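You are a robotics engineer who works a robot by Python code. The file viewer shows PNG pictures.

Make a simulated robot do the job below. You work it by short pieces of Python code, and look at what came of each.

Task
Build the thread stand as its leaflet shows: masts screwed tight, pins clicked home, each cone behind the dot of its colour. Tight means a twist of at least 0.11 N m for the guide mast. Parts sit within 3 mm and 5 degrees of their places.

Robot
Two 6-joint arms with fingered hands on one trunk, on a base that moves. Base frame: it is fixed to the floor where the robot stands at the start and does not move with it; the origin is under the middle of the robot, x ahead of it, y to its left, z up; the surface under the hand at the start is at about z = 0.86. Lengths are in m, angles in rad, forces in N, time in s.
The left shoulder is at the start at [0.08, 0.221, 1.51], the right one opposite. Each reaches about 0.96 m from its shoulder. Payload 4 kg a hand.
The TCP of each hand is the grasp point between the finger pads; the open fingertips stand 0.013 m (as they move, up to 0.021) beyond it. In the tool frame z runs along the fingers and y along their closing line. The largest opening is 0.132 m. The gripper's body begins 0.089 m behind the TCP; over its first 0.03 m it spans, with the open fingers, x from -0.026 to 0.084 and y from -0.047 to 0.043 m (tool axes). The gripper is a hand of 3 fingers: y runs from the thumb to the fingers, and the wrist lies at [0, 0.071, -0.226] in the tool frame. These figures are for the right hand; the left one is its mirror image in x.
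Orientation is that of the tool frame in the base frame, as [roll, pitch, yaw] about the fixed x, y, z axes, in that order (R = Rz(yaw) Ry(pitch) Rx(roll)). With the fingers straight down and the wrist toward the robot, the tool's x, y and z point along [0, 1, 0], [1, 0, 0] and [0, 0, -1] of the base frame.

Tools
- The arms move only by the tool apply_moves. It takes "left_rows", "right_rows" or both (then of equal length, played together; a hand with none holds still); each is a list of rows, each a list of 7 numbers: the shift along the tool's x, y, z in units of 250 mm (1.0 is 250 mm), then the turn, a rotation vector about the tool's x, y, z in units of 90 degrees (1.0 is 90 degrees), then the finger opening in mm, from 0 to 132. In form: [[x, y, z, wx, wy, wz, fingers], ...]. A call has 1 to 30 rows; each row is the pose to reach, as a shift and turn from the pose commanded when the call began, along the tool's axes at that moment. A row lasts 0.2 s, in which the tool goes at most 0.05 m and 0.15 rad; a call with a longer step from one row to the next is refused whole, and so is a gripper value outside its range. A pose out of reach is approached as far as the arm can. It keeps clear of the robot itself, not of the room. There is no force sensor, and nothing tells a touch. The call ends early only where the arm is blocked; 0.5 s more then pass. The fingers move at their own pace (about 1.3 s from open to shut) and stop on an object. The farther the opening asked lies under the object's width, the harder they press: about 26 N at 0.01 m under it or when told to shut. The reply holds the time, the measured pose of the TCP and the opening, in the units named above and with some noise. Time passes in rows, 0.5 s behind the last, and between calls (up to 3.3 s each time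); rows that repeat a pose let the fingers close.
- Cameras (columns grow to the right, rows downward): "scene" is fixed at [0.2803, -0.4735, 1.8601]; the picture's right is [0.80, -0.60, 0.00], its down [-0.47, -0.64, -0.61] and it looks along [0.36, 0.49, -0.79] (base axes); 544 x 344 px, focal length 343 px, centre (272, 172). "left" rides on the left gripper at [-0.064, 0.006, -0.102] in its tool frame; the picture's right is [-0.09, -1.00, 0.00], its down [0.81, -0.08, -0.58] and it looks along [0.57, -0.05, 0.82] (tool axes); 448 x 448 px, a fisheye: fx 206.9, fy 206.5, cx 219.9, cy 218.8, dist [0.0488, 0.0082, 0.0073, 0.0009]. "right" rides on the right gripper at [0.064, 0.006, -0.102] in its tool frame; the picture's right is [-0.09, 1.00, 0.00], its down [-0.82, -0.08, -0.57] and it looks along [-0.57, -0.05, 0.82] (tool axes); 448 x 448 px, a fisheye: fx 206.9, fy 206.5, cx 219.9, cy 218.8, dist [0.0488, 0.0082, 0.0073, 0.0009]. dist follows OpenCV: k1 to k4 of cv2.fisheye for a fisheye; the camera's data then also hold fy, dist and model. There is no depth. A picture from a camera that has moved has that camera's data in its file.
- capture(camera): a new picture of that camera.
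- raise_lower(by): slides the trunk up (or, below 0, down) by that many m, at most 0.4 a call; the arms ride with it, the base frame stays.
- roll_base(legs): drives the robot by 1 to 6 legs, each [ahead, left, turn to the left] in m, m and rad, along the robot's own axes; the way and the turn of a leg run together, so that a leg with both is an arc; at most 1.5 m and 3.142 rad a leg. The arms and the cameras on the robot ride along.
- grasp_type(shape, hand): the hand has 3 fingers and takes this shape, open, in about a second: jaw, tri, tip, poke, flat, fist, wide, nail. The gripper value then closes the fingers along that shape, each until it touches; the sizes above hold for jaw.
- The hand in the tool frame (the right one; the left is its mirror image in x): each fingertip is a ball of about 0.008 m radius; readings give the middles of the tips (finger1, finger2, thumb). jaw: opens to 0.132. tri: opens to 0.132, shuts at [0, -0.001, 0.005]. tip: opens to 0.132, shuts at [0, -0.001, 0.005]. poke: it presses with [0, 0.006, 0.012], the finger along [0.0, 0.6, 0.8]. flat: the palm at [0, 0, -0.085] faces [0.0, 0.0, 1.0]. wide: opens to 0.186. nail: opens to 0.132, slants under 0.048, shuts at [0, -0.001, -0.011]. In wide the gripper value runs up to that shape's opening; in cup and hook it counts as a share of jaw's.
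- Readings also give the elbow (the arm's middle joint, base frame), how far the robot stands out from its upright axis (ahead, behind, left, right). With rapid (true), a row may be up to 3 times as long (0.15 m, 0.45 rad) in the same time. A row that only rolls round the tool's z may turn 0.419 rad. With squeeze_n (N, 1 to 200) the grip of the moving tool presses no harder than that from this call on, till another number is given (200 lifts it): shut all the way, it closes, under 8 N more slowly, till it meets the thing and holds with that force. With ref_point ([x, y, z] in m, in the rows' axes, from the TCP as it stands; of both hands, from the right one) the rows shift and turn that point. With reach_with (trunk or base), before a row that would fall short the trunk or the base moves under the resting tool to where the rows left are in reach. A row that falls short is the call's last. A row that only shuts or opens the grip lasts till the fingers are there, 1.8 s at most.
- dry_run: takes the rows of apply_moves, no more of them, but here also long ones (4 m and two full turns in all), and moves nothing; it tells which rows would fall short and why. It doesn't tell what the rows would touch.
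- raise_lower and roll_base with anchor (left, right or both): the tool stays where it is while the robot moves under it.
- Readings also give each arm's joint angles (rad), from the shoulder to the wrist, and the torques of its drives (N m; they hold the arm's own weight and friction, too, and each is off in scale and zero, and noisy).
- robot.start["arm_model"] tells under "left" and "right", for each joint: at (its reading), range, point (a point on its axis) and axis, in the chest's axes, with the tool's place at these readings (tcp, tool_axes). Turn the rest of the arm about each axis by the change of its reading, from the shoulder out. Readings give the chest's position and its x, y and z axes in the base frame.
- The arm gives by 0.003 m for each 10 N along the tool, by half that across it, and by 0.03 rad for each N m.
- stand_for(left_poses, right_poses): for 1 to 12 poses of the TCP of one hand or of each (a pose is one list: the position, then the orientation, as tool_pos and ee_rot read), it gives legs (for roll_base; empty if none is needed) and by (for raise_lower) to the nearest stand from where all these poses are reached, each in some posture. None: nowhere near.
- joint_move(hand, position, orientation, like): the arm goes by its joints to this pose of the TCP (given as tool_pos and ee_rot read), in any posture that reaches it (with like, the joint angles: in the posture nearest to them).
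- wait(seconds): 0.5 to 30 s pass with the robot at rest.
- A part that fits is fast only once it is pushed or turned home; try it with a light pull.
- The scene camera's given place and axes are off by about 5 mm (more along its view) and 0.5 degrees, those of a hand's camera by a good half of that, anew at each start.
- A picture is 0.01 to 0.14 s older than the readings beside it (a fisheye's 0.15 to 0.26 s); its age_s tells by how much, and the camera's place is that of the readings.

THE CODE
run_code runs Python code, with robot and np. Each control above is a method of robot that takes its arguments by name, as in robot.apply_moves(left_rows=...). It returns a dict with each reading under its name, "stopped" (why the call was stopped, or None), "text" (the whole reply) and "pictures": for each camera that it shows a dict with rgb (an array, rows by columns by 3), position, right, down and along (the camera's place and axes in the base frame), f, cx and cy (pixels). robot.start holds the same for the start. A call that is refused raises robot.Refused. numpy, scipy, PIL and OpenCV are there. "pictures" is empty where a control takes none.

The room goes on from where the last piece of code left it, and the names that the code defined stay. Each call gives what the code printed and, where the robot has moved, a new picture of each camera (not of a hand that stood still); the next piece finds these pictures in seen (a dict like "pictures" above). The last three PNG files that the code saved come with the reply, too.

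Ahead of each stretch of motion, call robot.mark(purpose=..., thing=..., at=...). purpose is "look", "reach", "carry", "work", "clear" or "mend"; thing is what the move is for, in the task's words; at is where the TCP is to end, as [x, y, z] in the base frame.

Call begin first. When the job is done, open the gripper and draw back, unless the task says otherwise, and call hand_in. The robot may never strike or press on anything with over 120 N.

Request:
begin()

```text
The code runs in /workdir/runs/start0.
clock: 0.0
left_tool_pos: [0.4633, 0.7633, 1.139]
left_ee_rot: [-3.14, 0.003, 1.572]
left_grip_width: 0.1319
left_shape: jaw
left_fingertips: [[-0.0123, 0.0746, 0.0053], [0.0121, 0.0739, 0.0055], [0.0003, -0.0742, 0.0047]]
left_joint angles: [0.876, 1.166, 0.0, 0.431, -0.578, -2.016, -1.018]
left_joint torques: [-1.02, 34.15, -1.02, 6.42, -0.69, -0.3, -0.25]
left_elbow: [0.3123, 0.4967, 1.3976]
right_tool_pos: [0.6651, -0.1509, 0.9851]
right_ee_rot: [-3.14, 0.001, 1.571]
right_grip_width: 0.1317
right_shape: jaw
right_fingertips: [[0.0118, 0.0738, 0.0051], [-0.0123, 0.0743, 0.0055], [0.0, -0.0755, 0.0035]]
right_joint angles: [-0.105, 0.981, 0.0, 0.344, 0.075, -2.018, 0.112]
right_joint torques: [-0.18, 31.94, 3.11, 5.12, -0.21, -0.56, -0.16]
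right_elbow: [0.4108, -0.1835, 1.333]
trunk travel left (down, up): [-0.763, 0.077]
robot x, y, heading: [-0.0001, -0.0013, 0.002]
stands out: [0.794, 0.29, 0.819, 0.297]
chest position: [0.0053, 0.0026, 1.5102]
chest axes: [[1.0, 0.0, -0.0036], [0.0, 1.0, -0.0018], [0.0036, 0.0018, 1.0]]
at 0 s; pictures: scene, right, left
```

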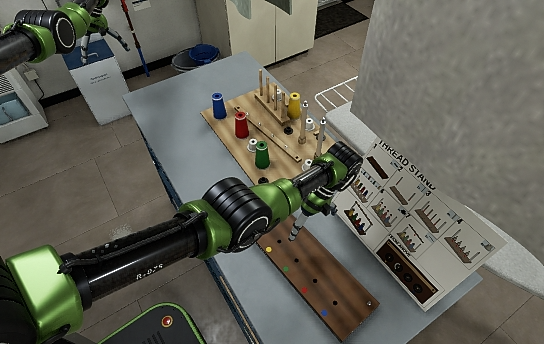

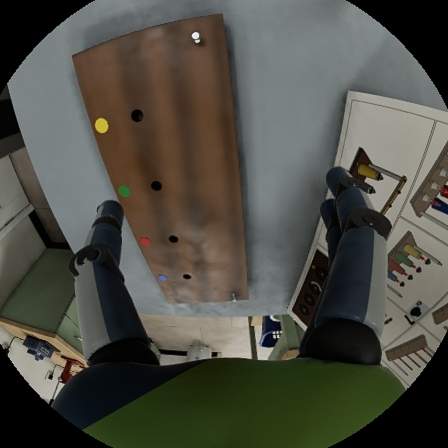

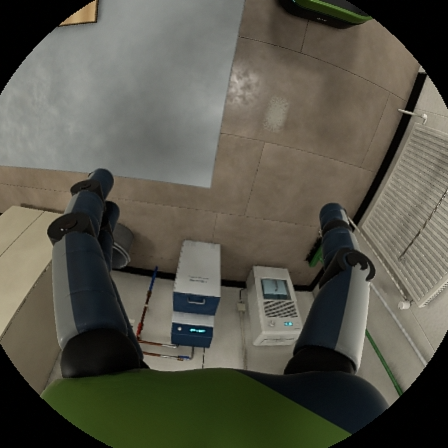

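```python
from PIL import Image
import cv2, json
st=robot.start
print(st.keys())
for k,v in st['pictures'].items():
    print(k,{a:(b if a!='rgb' else b.shape) for a,b in v.items()})
print(json.dumps(st['arm_model'],default=str))
def up(img,box,s,name):
    x0,y0,x1,y1=box
    im=Image.fromarray(img).crop(box).resize(((x1-x0)*s,(y1-y0)*s),Image.LANCZOS)
    im.save(name)
sc=st['pictures']['scene']['rgb']
up(sc,(330,125,510,320),6,'a.png')
up(sc,(190,55,350,205),7,'b.png')
up(st['pictures']['right']['rgb'],(0,0,448,448),3,'c.png')
```

```text
dict_keys(['stopped', 'text', 'clock', 'left_tool_pos', 'left_ee_rot', 'left_grip_width', 'left_shape', 'left_fingertips', 'left_joint angles', 'left_joint torques', 'left_elbow', 'right_tool_pos', 'right_ee_rot', 'right_grip_width', 'right_shape', 'right_fingertips', 'right_joint angles', 'right_joint torques', 'right_elbow', 'trunk travel left (down, up)', 'robot x, y, heading', 'stands out', 'chest position', 'chest axes', 'pictures', 'arm_model'])
scene {'position': array([ 0.2803, -0.4735,  1.8601]), 'right': array([ 0.8018, -0.5976,  0.    ]), 'down': array([-0.4748, -0.637 , -0.6073]), 'along': array([ 0.3629,  0.4869, -0.7945]), 'f': 342.9, 'cx': 272.0, 'cy': 172.0, 'age_s': 0.072, 'rgb': (344, 544, 3)}
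right {'position': array([ 0.6699, -0.0852,  1.0876]), 'right': array([ 0.9958, -0.0919, -0.0012]), 'down': array([-0.0745, -0.814 ,  0.5761]), 'along': array([-0.0539, -0.5736, -0.8174]), 'f': 206.9, 'cx': 219.9, 'cy': 218.8, 'fy': 206.5, 'dist': array([0.0488, 0.0082, 0.0073, 0.0009]), 'model': 'fisheye', 'age_s': 0.189, 'rgb': (448, 448, 3)}
left {'position': array([0.4697, 0.6983, 1.2389]), 'right': array([-0.9956, -0.0937,  0.0019]), 'down': array([-0.0756,  0.815 ,  0.5744]), 'along': array([-0.0554,  0.5718, -0.8186]), 'f': 206.9, 'cx': 219.9, 'cy': 218.8, 'fy': 206.5, 'dist': array([0.0488, 0.0082, 0.0073, 0.0009]), 'model': 'fisheye', 'age_s': 0.192, 'rgb': (448, 448, 3)}
{"left": {"at": [0.87668, 1.16588, 0.0, 0.43127, -0.57735, -2.01516, -1.0177], "range": [[-1.8675, 1.8675], [-1.15192, 2.16421], [0.0, 0.0], [0.03491, 2.56563], [-2.86234, 2.86234], [-2.00713, 2.00713], [-3.00197, 3.00197]], "point": [[0.0742, 0.2179, 0.1044], [0.0746, 0.2181, 0.0008], [0.1409, 0.2977, -0.0431], [0.3051, 0.4947, -0.1107], [0.3758, 0.5797, -0.1454], [0.5245, 0.7583, -0.1384], [0.4798, 0.7585, -0.1923]], "axis": [[-0.0036, -0.0018, 1.0], [0.7686, -0.6397, 0.0016], [0.0, 0.0, 0.0], [0.7686, -0.6397, 0.0016], [-0.6394, -0.7683, -0.03], [0.6552, -0.524, -0.5442], [0.6382, -0.0016, 0.7699]], "slides": [false, false, false, false, false, false, false], "tcp": [0.4551, 0.7588, -0.3644], "tool_axes": [[-0.0002, 1.0, 0.0022], [1.0, 0.0002, 0.006], [0.006, 0.0022, -1.0]]}, "right": {"at": [-0.10437, 0.98157, 0.0, 0.344, 0.07487, -2.01812, 0.11205], "range": [[-1.8675, 1.8675], [-1.15192, 2.16421], [0.0, 0.0], [0.03491, 2.56563], [-2.86234, 2.86234], [-2.00713, 2.00713], [-3.00197, 3.00197]], "point": [[0.0743, -0.2237, 0.1036], [0.0746, -0.2235, 0.0], [0.1679, -0.2137, -0.0622], [0.4063,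 -0.1885, -0.1756], [0.503, -0.1783, -0.2386], [0.7276, -0.1547, -0.2941], [0.6828, -0.1546, -0.348]], "axis": [[0.0036, 0.0018, -1.0], [0.1042, -0.9946, -0.0014], [0.0, 0.0, 0.0], [0.1042, -0.9946, -0.0014], [0.9657, 0.1015, -0.239], [0.0861, -0.9935, -0.074], [-0.6386, 0.0019, -0.7695]], "slides": [false, false, false, false, false, false, false], "tcp": [0.6581, -0.1541, -0.5201], "tool_axes": [[-0.0001, 1.0, 0.0026], [1.0, 0.0001, 0.0054], [0.0054, 0.0026, -1.0]]}}
at 0 s; pictures: a.png, b.png, c.png
```

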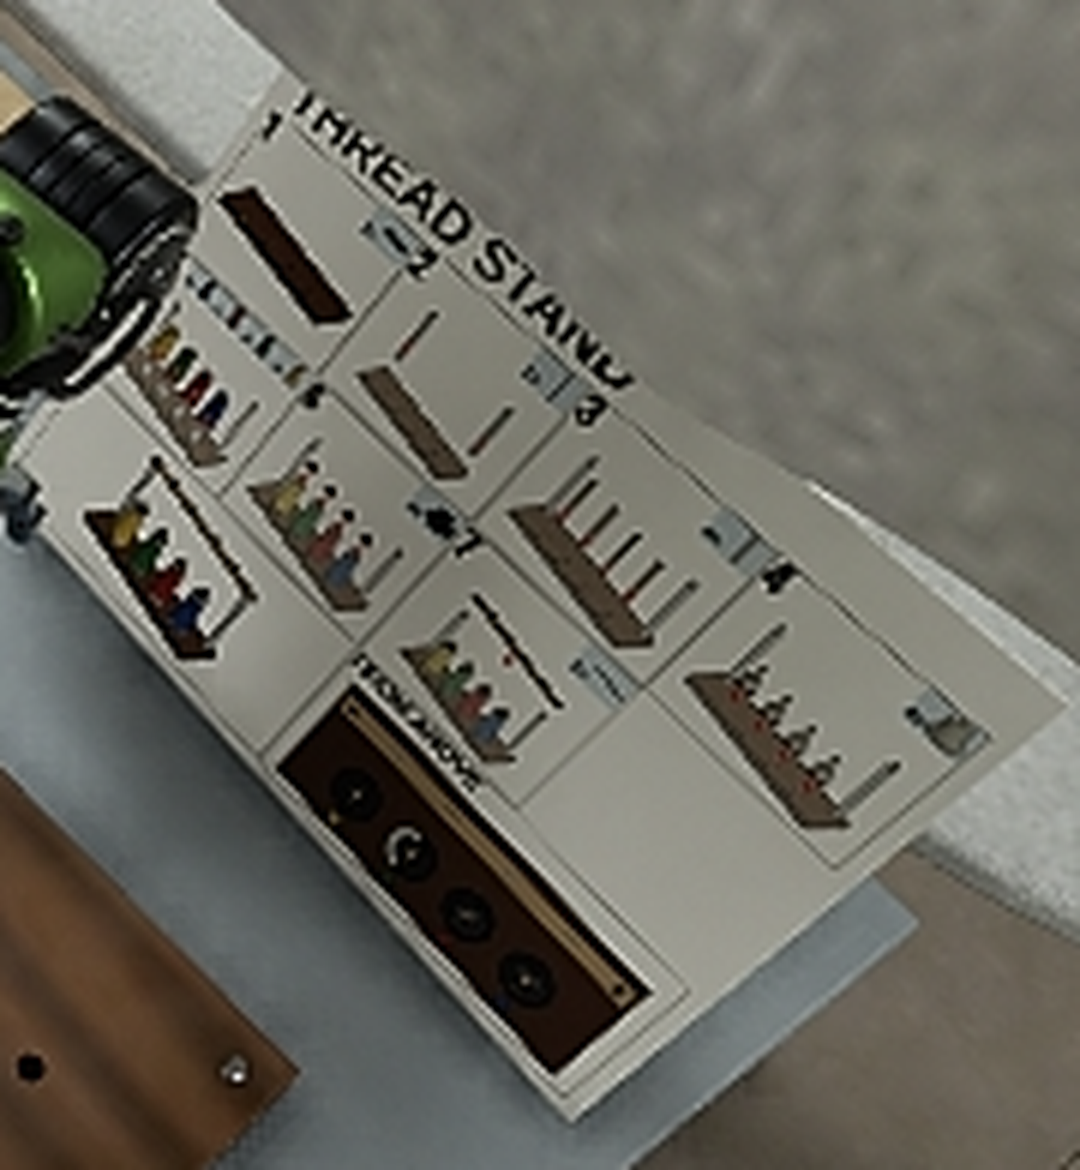

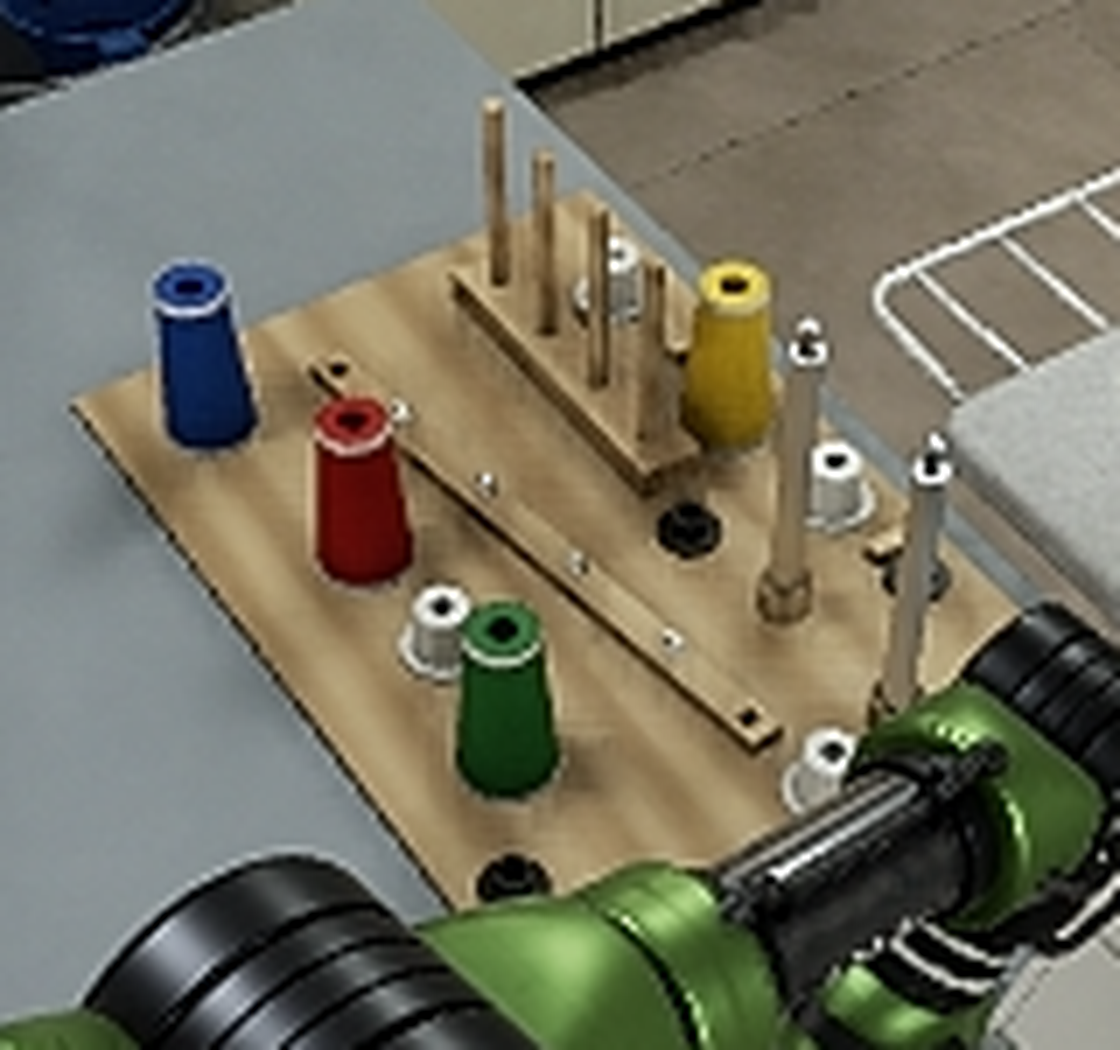

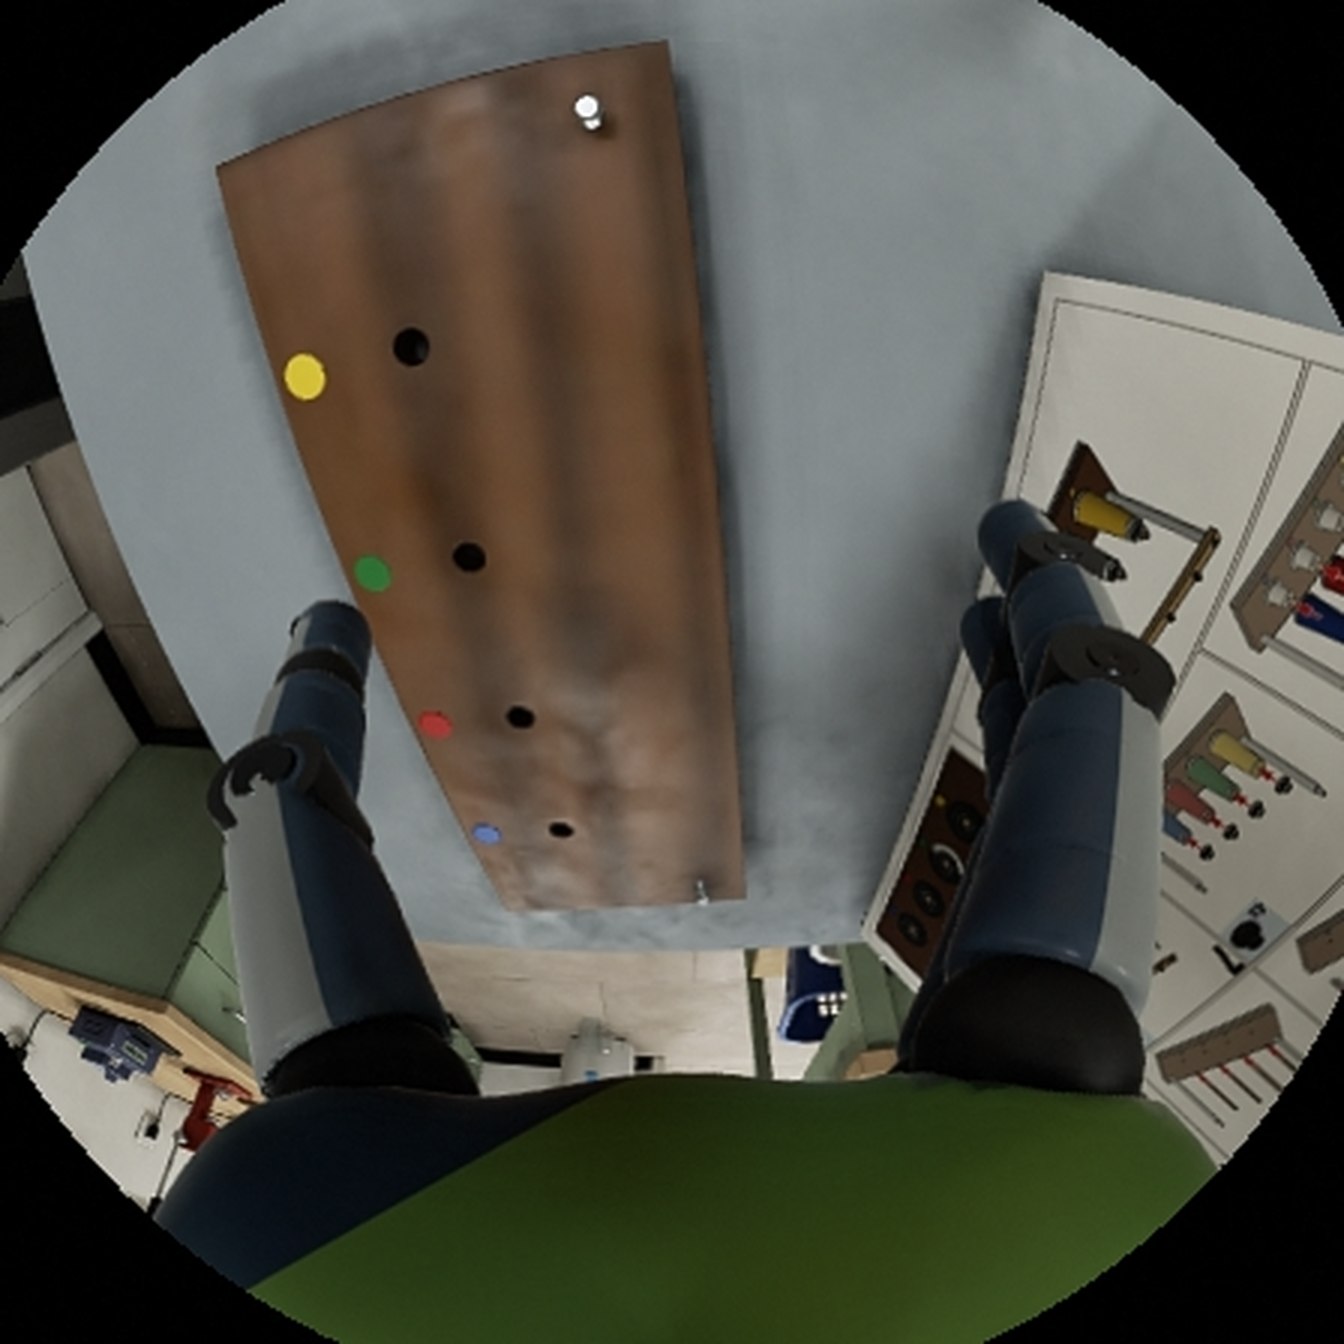

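```python
from scipy.spatial.transform import Rotation as Rot
def cap(cam,n=1):
    ps=[]
    for i in range(n):
        r=robot.capture(camera=cam)
        ps.append(r['pictures'][cam])
    p=dict(ps[-1]); p['rgb']=np.mean([q['rgb'].astype(float) for q in ps],0).round().astype(np.uint8)
    for k in ['position','right','down','along']:
        p[k]=np.mean([q[k] for q in ps],0)
    p['reading']={k:v for k,v in r.items() if k not in('pictures',)}
    return p
def Rc(p):
    R=np.array([p['right'],p['down'],p['along']]).T
    u,s,vt=np.linalg.svd(R); return u@vt
def proj(p,X):
    X=np.atleast_2d(np.array(X,float)); c=(X-p['position'])@Rc(p)
    if p.get('model')=='fisheye':
        r=np.hypot(c[:,0],c[:,1])+1e-12; th=np.arctan2(r,c[:,2]); k=p['dist']
        td=th*(1+k[0]*th**2+k[1]*th**4+k[2]*th**6+k[3]*th**8)
        return np.stack([p['f']*td*c[:,0]/r+p['cx'],p['fy']*td*c[:,1]/r+p['cy']],1)
    return np.stack([p['f']*c[:,0]/c[:,2]+p['cx'],p['f']*c[:,1]/c[:,2]+p['cy']],1)
def ray(p,uv):
    uv=np.atleast_2d(np.array(uv,float))
    if p.get('model')=='fisheye':
        x=(uv[:,0]-p['cx'])/p['f']; y=(uv[:,1]-p['cy'])/p['fy']; td=np.hypot(x,y)+1e-12; th=td.copy(); k=p['dist']
        for i in range(20):
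            f=th*(1+k[0]*th**2+k[1]*th**4+k[2]*th**6+k[3]*th**8)-td
            d=1+3*k[0]*th**2+5*k[1]*th**4+7*k[2]*th**6+9*k[3]*th**8
            th-=f/d
        c=np.stack([np.sin(th)*x/td,np.sin(th)*y/td,np.cos(th)],1)
    else:
        c=np.stack([(uv[:,0]-p['cx'])/p['f'],(uv[:,1]-p['cy'])/p['f'],np.ones(len(uv))],1); c/=np.linalg.norm(c,axis=1)[:,None]
    return c@Rc(p).T
def onz(p,uv,z):
    d=ray(p,uv); t=(z-p['position'][2])/d[:,2]
    return p['position']+d*t[:,None]
def tri(obs):
    A=np.zeros((3,3)); b=np.zeros(3)
    for p,uv in obs:
        d=ray(p,uv)[0]; M=np.eye(3)-np.outer(d,d); A+=M; b+=M@p['position']
    X=np.linalg.solve(A,b)
    return X,[ (proj(p,X)[0]-np.array(uv)).round(2) for p,uv in obs]
np.set_printoptions(precision=4,suppress=True,linewidth=150)
r=robot.capture(camera='scene'); print(r['text'], r.keys())
S0=cap('scene',10); R0=cap('right',10)
print(S0['reading'].get('clock'))
src=np.float32([[330+280/6,125+70/6],[330+1070/6,125+705/6],[330+572/6,125+1120/6],[330+5/6,125+455/6]])-0.5
dst=np.float32([[0,0],[1400,0],[1400,1000],[0,1000]])
H=cv2.getPerspectiveTransform(src,dst)
Image.fromarray(cv2.warpPerspective(S0['rgb'],H,(1400,1000),flags=cv2.INTER_LANCZOS4)).save('a.png')
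up(S0['rgb'],(190,55,350,205),7,'b.png')
up(S0['rgb'],(0,0,544,344),3,'c.png')
```

```text
taken dict_keys(['stopped', 'text', 'taken', 'pictures'])
None
at 0 s; pictures: a.png, b.png, c.png
```

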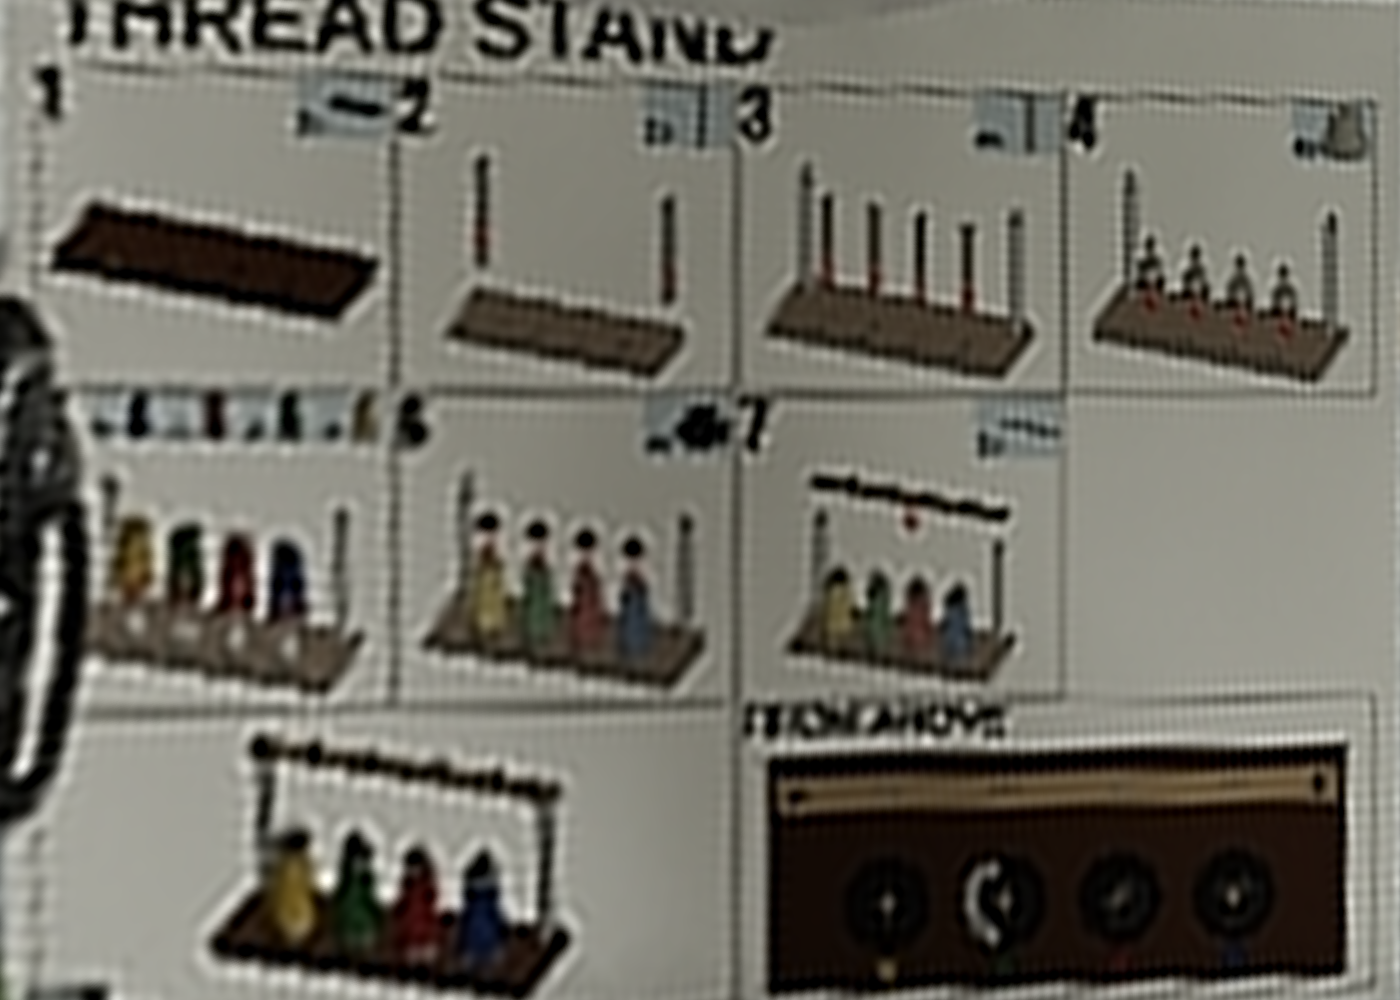

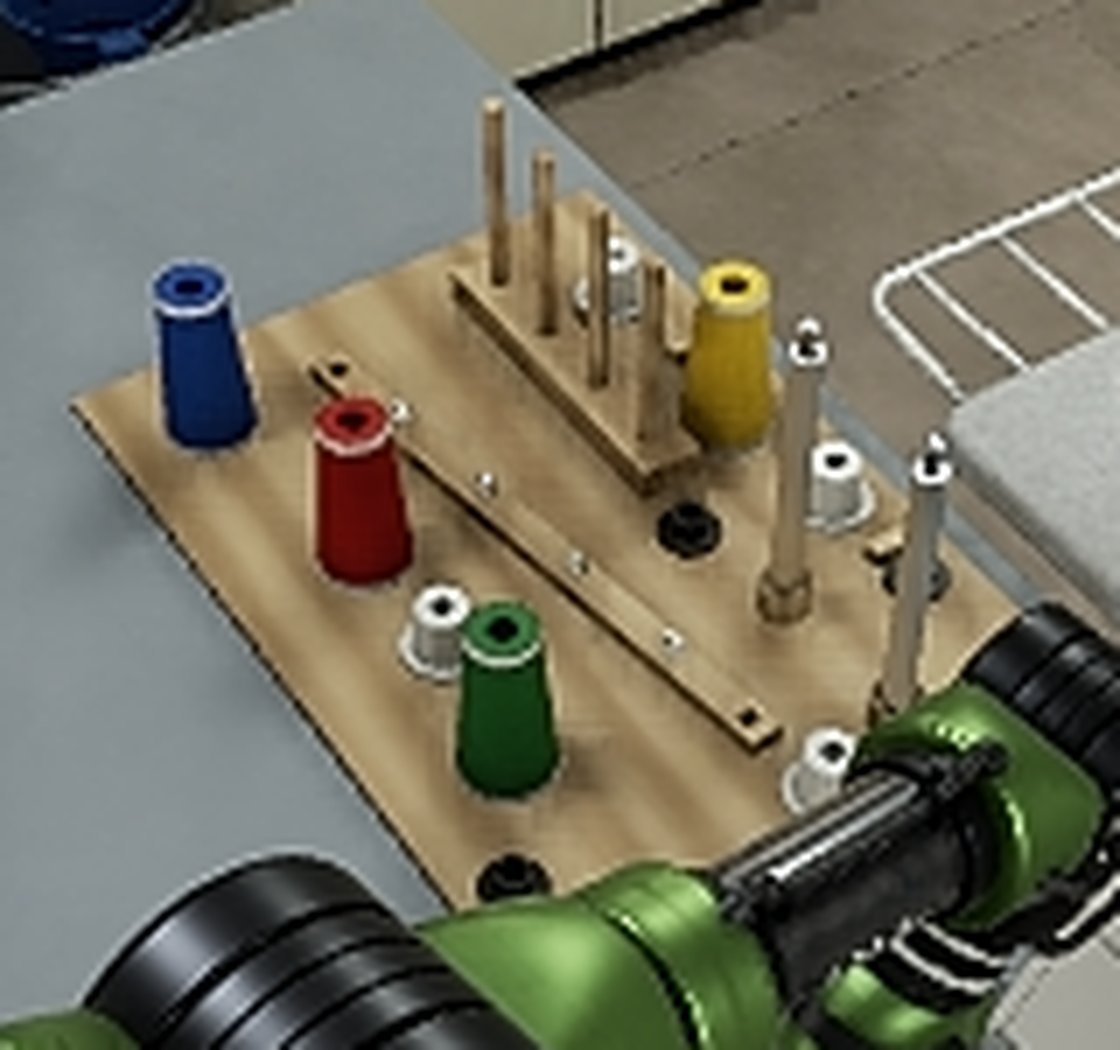

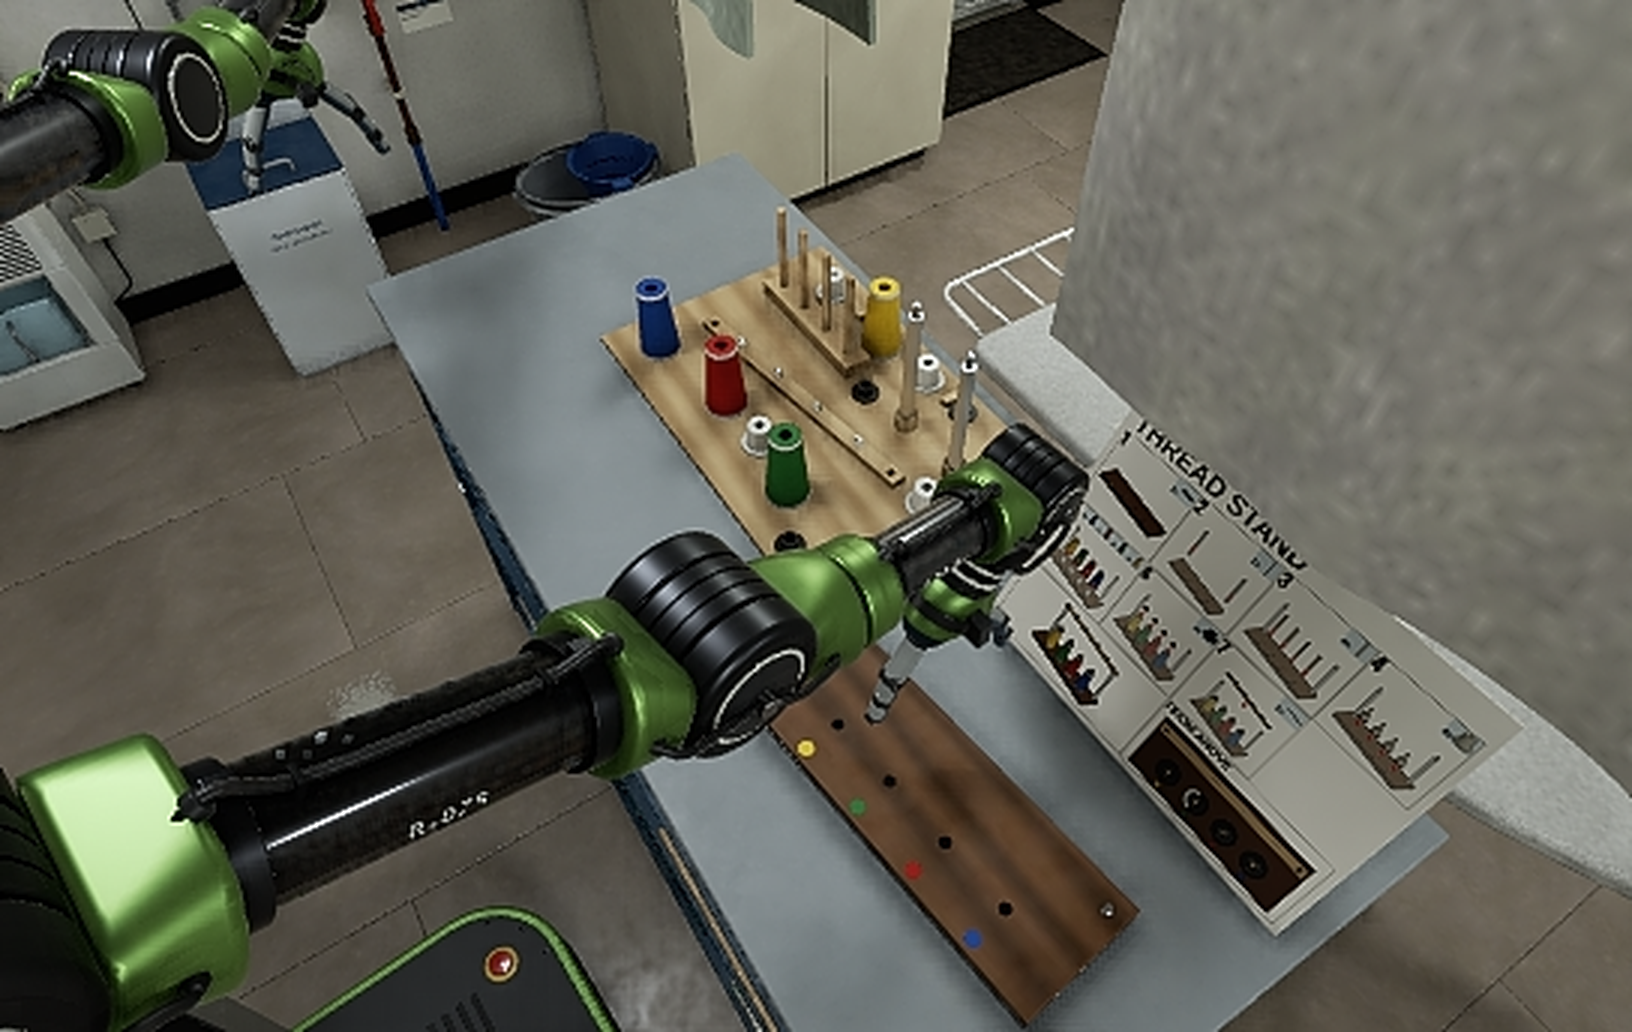

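```python
def blob(p,uv,rad=6,mode='dark',col=None):
    img=p['rgb'].astype(float); u,v=int(round(uv[0])),int(round(uv[1]))
    w=img[v-rad:v+rad+1,u-rad:u+rad+1]
    border=np.concatenate([w[0],w[-1],w[:,0],w[:,-1]]); bg=np.median(border,0)
    c=w[rad,rad] if col is None else np.array(col)
    d=c-bg; a=((w-bg)@d)/(d@d); a=np.clip((a-0.2)/0.6,0,1)
    n,lab=cv2.connectedComponents((a>0).astype(np.uint8)); a=a*(lab==lab[rad,rad])
    yy,xx=np.mgrid[v-rad:v+rad+1,u-rad:u+rad+1]
    return np.array([(a*xx).sum()/a.sum(),(a*yy).sum()/a.sum()]),np.sqrt(a.sum()/np.pi)
f3=lambda x,y:(np.array([x,y])+.5)/3-.5
sc={'h0':(838,724),'h1':(889,781),'h2':(945,843),'h3':(1005,909),'y':(806,748),'g':(858,806),'r':(913,870),'b':(973,939)}
rc={'h0':(411,346),'h1':(469,557),'h2':(520,717),'h3':(561,829),'y':(305,376),'g':(372,573),'r':(435,724),'b':(486,833)}
obs0={}
for k in sc:
    a,ra=blob(S0,f3(*sc[k]),5); b,rb=blob(R0,f3(*rc[k]),10 if k in('h0','y','g','h1') else 8)
    X,e=tri([(S0,a),(R0,b)]); obs0[k]=(a,b)
    print(k,a,b,X,e,'rad',ra,rb, 2*rb/207*np.linalg.norm(X-R0['position']))
for nm,a,b in [('stud2',(1107,910),(702,890)),('c1',(1138,911),(745,898)),('c2',(1026,1026),(508,910)),('leaf',(1276,935),(862,932))]:
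    print(nm,tri([(S0,f3(*a)),(R0,f3(*b))]))
for z in [0.86,0.875]:
  print('z',z)
  for nm,a in [('tableFL',(369,286)),('tableBL',(737,153)),('tableBR',(1447,836)),('tableF',(780,1030)),('trayFL',(600,338)),('trayBL',(820,247)),('blue',(660,345)),('red',(726,400)),('green',(788,490)),('yel',(882,345)),('mast1',(906,424)),('mast2',(953,475)),('cap1',(865,393)),('cap2',(790,543)),('barL',(714,323)),('barR',(891,472))]:
    print(nm,onz(S0,f3(*a),z)[0])
print(onz(R0,[f3(218,167),f3(667,41),f3(590,120)],0.875))
for z in [1.2,1.3,1.4,1.5,1.6]:
    print(z,onz(S0,[f3(1052,331),f3(1300,560),f3(1630,775)],z))
```

```text
h0 [278.7689 241.0452] [136.4733 115.126 ] [ 0.5839 -0.0992  0.8745] [array([-0.46, -0.2 ]), array([1.07, 1.05])] rad 1.8545282324180312 6.064086811704135 0.013485377167788092
h1 [296.0378 259.9918] [155.9064 185.3763] [ 0.5872 -0.1808  0.8755] [array([-0.47, -0.05]), array([1.02, 0.67])] rad 2.1899801060008093 5.214604415548722 0.012438281183801246
h2 [314.5618 280.4192] [172.8936 238.7926] [ 0.5902 -0.2619  0.8765] [array([-0.57,  0.06]), array([1.08, 0.56])] rad 2.1983025440863284 4.045234562675805 0.011201950418117989
h3 [334.5869 302.5165] [186.4393 276.2735] [ 0.5934 -0.3428  0.8766] [array([-0.71,  0.17]), array([1.14, 0.53])] rad 2.2694580968061233 2.953715851540755 0.009750970314408268
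y [268.2092 248.9575] [101.1462 125.1142] [ 0.5413 -0.101   0.8757] [array([-0.51, -0.29]), array([1.16, 1.16])] rad 2.685934598023646 6.991396464020052 0.016774285554794738
g [285.3782 268.5222] [123.7132 190.6141] [ 0.5447 -0.1824  0.8762] [array([-0.59, -0.14]), array([1.2 , 0.84])] rad 2.570598303396116 5.865093386295493 0.01497203314742459
r [303.8378 289.6475] [144.5673 241.2988] [ 0.5478 -0.2636  0.8769] [array([-0.7 , -0.01]), array([1.22, 0.68])] rad 2.664735225609538 4.575309370346583 0.01334483687243185
b [323.8396 312.4729] [161.8733 277.921 ] [ 0.5512 -0.3447  0.8775] [array([-0.78,  0.1 ]), array([1.17, 0.58])] rad 2.881307874603679 3.364005099595042 0.011517942103192716
stud2 (array([ 0.667 , -0.4014,  0.8805]), [array([-0.69,  0.36]), array([1.14, 0.44])])
c1 (array([ 0.692 , -0.4192,  0.8764]), [array([-0.37,  0.23]), array([0.62, 0.22])])
c2 (array([ 0.5403, -0.4273,  0.8745]), [array([-0.76,  0.16]), array([0.95, 0.44])])
leaf (array([ 0.7841, -0.5105,  0.86  ]), [array([-0.71,  0.65]), array([1.13, 0.34])])
z 0.86
tableFL [0.4632 0.8793 0.86  ]
tableBL [1.0888 0.8358 0.86  ]
tableBR [ 0.9994 -0.5515  0.86  ]
tableF [ 0.369  -0.2997  0.86  ]
trayFL [0.6816 0.5774 0.86  ]
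trayBL [1.0517 0.5538 0.86  ]
blue [0.742  0.5146 0.86  ]
red [0.7573 0.3706 0.86  ]
green [0.7335 0.1951 0.86  ]
yel [0.9918 0.3285 0.86  ]
mast1 [0.9229 0.1929 0.86  ]
mast2 [0.9148 0.0903 0.86  ]
cap1 [0.9147 0.2694 0.86  ]
cap2 [0.6877 0.1273 0.86  ]
barL [0.8277 0.5074 0.86  ]
barR [0.8551 0.1409 0.86  ]
z 0.875
tableFL [0.4604 0.859  0.875 ]
tableBL [1.0767 0.8161 0.875 ]
tableBR [ 0.9887 -0.5503  0.875 ]
tableF [ 0.3676 -0.3023  0.875 ]
trayFL [0.6756 0.5617 0.875 ]
trayBL [1.0401 0.5384 0.875 ]
blue [0.7351 0.4998 0.875 ]
red [0.7501 0.3579 0.875 ]
green [0.7267 0.1851 0.875 ]
yel [0.9811 0.3164 0.875 ]
mast1 [0.9132 0.1829 0.875 ]
mast2 [0.9052 0.0818 0.875 ]
cap1 [0.9052 0.2583 0.875 ]
cap2 [0.6816 0.1183 0.875 ]
barL [0.8195 0.4926 0.875 ]
barR [0.8465 0.1317 0.875 ]
[[ 0.5256 -0.0186  0.875 ]
 [ 0.6782 -0.0131  0.875 ]
 [ 0.6529 -0.0354  0.875 ]]
1.2 [[ 0.8895 -0.0246  1.2   ]
 [ 0.8596 -0.3288  1.2   ]
 [ 0.8921 -0.5747  1.2   ]]
1.3 [[ 0.7972 -0.0926  1.3   ]
 [ 0.7718 -0.3507  1.3   ]
 [ 0.7994 -0.5594  1.3   ]]
1.4 [[ 0.7049 -0.1606  1.4   ]
 [ 0.6841 -0.3727  1.4   ]
 [ 0.7067 -0.544   1.4   ]]
1.5 [[ 0.6126 -0.2286  1.5   ]
 [ 0.5963 -0.3946  1.5   ]
 [ 0.614  -0.5287  1.5   ]]
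1.6 [[ 0.5204 -0.2966  1.6   ]
 [ 0.5086 -0.4165  1.6   ]
 [ 0.5214 -0.5134  1.6   ]]
at 0 s; pictures: none, as the robot has not moved
```

```python
from scipy.optimize import least_squares
AM=st['arm_model']
def fk(hand,q,chest_p,chest_R=np.eye(3),full=False):
    m=AM[hand]; R=np.eye(3); t=np.zeros(3); pts=[]; axs=[]
    for i in range(7):
        p=np.array(m['point'][i]); a=np.array(m['axis'][i])
        pts.append(R@p+t); axs.append(R@a)
        if i==2: continue
        a=a/np.linalg.norm(a)
        Ri=Rot.from_rotvec(a*(q[i]-m['at'][i])).as_matrix()
        t=R@(p-Ri@p)+t; R=R@Ri
    P=chest_R@(R@np.array(m['tcp'])+t)+chest_p; RR=chest_R@R@np.array(m['tool_axes']).T
    if full: return P,RR,np.array(pts)@chest_R.T+chest_p,np.array(axs)@chest_R.T
    return P,RR
IDX=[0,1,3,4,5,6]
def ik(hand,P,R,chest_p,q0,chest_R=np.eye(3),lim=True,it=60):
    q=np.array(q0,float); rg=np.array(AM[hand]['range'])
    for k in range(it):
        p,r,pts,axs=fk(hand,q,chest_p,chest_R,True)
        e=np.r_[P-p,0.3*Rot.from_matrix(R@r.T).as_rotvec()]
        if np.linalg.norm(e)<1e-4: break
        J=np.array([np.r_[np.cross(axs[i],p-pts[i]),0.3*axs[i]] for i in IDX]).T
        dq=J.T@np.linalg.solve(J@J.T+1e-4*np.eye(6),e); dq*=min(1,0.4/np.abs(dq).max())
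        q[IDX]+=dq
        if lim: q=np.clip(q,rg[:,0],rg[:,1])
    return q,np.linalg.norm(e)
cp=np.array(st['chest position']); cR=np.array(st['chest axes']).T
for h in ['left','right']:
    print(fk(h,st[h+'_joint angles'],cp,cR,True), st[h+'_tool_pos'])
# heights of the upright parts from the scene picture
f7=lambda x,y:(np.array([x,y])+.5)/7-.5+np.array([190,55])
def height(bot,top,z0):
    B=onz(S0,f7(*bot),z0)[0]
    r=least_squares(lambda h:proj(S0,B+[0,0,h[0]])[0]-f7(*top),[0.1]); return B,r.x,r.fun
for nm,b,t,z in [('mast1',(783,603),(808,350),0.868),('blue',(210,418),(188,287),0.868),('red',(363,550),(352,421),0.868),('green',(507,760),(502,629),0.868),('yel',(727,415),(735,286),0.868),('pin0',(501,280),(493,104),0.89),('pin1',(548,329),(543,155),0.89),('pin2',(597,383),(598,210),0.89),('seat',(441,650),(441,607),0.868),('seat',(832,503),(835,461),0.868)]:
    print(nm,height(b,t,z))
L0=cap('left',5)
up(L0['rgb'],(0,0,448,448),3,'a.png')
for z in [0.2,0.3,0.4]:
    print(z,onz(S0,[f3(500,908),f3(545,925),f3(610,1025),f3(300,1028)],z), onz(L0,[(345,26),(370,17),(290,10)],z))
print(onz(L0,[(210,187),(244,2),(2,165),(97,22)],0.86))
```

```text
(array([0.4592, 0.7604, 1.1429]), array([[ 0.0002,  1.    ,  0.0014],
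       [ 1.    , -0.0002, -0.    ],
       [-0.    ,  0.0014, -1.    ]]), array([[0.0799, 0.2207, 1.6139],
       [0.0799, 0.2207, 1.5103],
       [0.1461, 0.3002, 1.4661],
       [0.3102, 0.497 , 1.3976],
       [0.3808, 0.5818, 1.3624],
       [0.5297, 0.7604, 1.3685],
       [0.4847, 0.7605, 1.3148]]), array([[ 0.    ,  0.    ,  1.    ],
       [ 0.7682, -0.6402, -0.    ],
       [ 0.    ,  0.    ,  0.    ],
       [ 0.7682, -0.6402, -0.    ],
       [-0.64  , -0.7679, -0.0262],
       [ 0.6526, -0.5252, -0.5462],
       [ 0.6418, -0.0002,  0.7669]])) [0.4633, 0.7633, 1.139]
(array([ 0.6612, -0.1521,  0.9877]), array([[-0.0007,  1.    ,  0.0013],
       [ 1.    ,  0.0007,  0.0009],
       [ 0.0009,  0.0013, -1.    ]]), array([[ 0.08  , -0.2209,  1.6139],
       [ 0.0799, -0.2209,  1.5103],
       [ 0.1729, -0.2112,  1.4477],
       [ 0.4108, -0.186 ,  1.3333],
       [ 0.5073, -0.1759,  1.2699],
       [ 0.7316, -0.1522,  1.2134],
       [ 0.6866, -0.1523,  1.1597]]), array([[ 0.    ,  0.    , -1.    ],
       [ 0.1048, -0.9945,  0.    ],
       [ 0.    ,  0.    ,  0.    ],
       [ 0.1048, -0.9945,  0.    ],
       [ 0.9646,  0.1017, -0.2432],
       [ 0.0864, -0.9936, -0.0726],
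       [-0.6417,  0.0002, -0.7669]])) [0.6651, -0.1509, 0.9851]
mast1 (array([0.918 , 0.1893, 0.868 ]), array([0.1853]), array([0.0531, 0.0053]))
blue (array([0.7392, 0.5089, 0.868 ]), array([0.0998]), array([ 0.0728, -0.0119]))
red (array([0.7523, 0.3637, 0.868 ]), array([0.0991]), array([-0.2977,  0.0302]))
green (array([0.7284, 0.1899, 0.868 ]), array([0.1036]), array([ 0.0234, -0.0009]))
yel (array([0.9883, 0.3264, 0.868 ]), array([0.0982]), array([0.0897, 0.006 ]))
pin0 (array([0.9366, 0.4853, 0.89  ]), array([0.1281]), array([ 0.3383, -0.0108]))
pin1 (array([0.9332, 0.4317, 0.89  ]), array([0.1268]), array([ 0.4043, -0.005 ]))
pin2 (array([0.9282, 0.376 , 0.89  ]), array([0.1263]), array([0.0743, 0.0007]))
seat (array([0.7447, 0.2748, 0.868 ]), array([0.0347]), array([-0.4145,  0.0281]))
seat (array([0.9908, 0.2327, 0.868 ]), array([0.0333]), array([0.2779, 0.0329]))
0.2 [[ 0.1757  0.221   0.2   ]
 [ 0.2203  0.1555  0.2   ]
 [ 0.2304 -0.0297  0.2   ]
 [-0.1376  0.2396  0.2   ]] [[-0.0801  0.2703  0.2   ]
 [-0.2068  0.1772  0.2   ]
 [ 0.1974  0.2742  0.2   ]]
0.3 [[ 0.182   0.1792  0.3   ]
 [ 0.2239  0.1176  0.3   ]
 [ 0.2334 -0.0564  0.3   ]
 [-0.1124  0.1966  0.3   ]] [[-0.0272  0.3115  0.3   ]
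 [-0.1417  0.2274  0.3   ]
 [ 0.2236  0.315   0.3   ]]
0.4 [[ 0.1883  0.1373  0.4   ]
 [ 0.2275  0.0797  0.4   ]
 [ 0.2364 -0.0831  0.4   ]
 [-0.0872  0.1537  0.4   ]] [[ 0.0258  0.3527  0.4   ]
 [-0.0765  0.2775  0.4   ]
 [ 0.2498  0.3558  0.4   ]]
[[0.4715 0.8861 0.86  ]
 [0.4454 0.5448 0.86  ]
 [1.0259 0.8445 0.86  ]
 [0.6896 0.576  0.86  ]]
at 0 s; pictures: a.png
```

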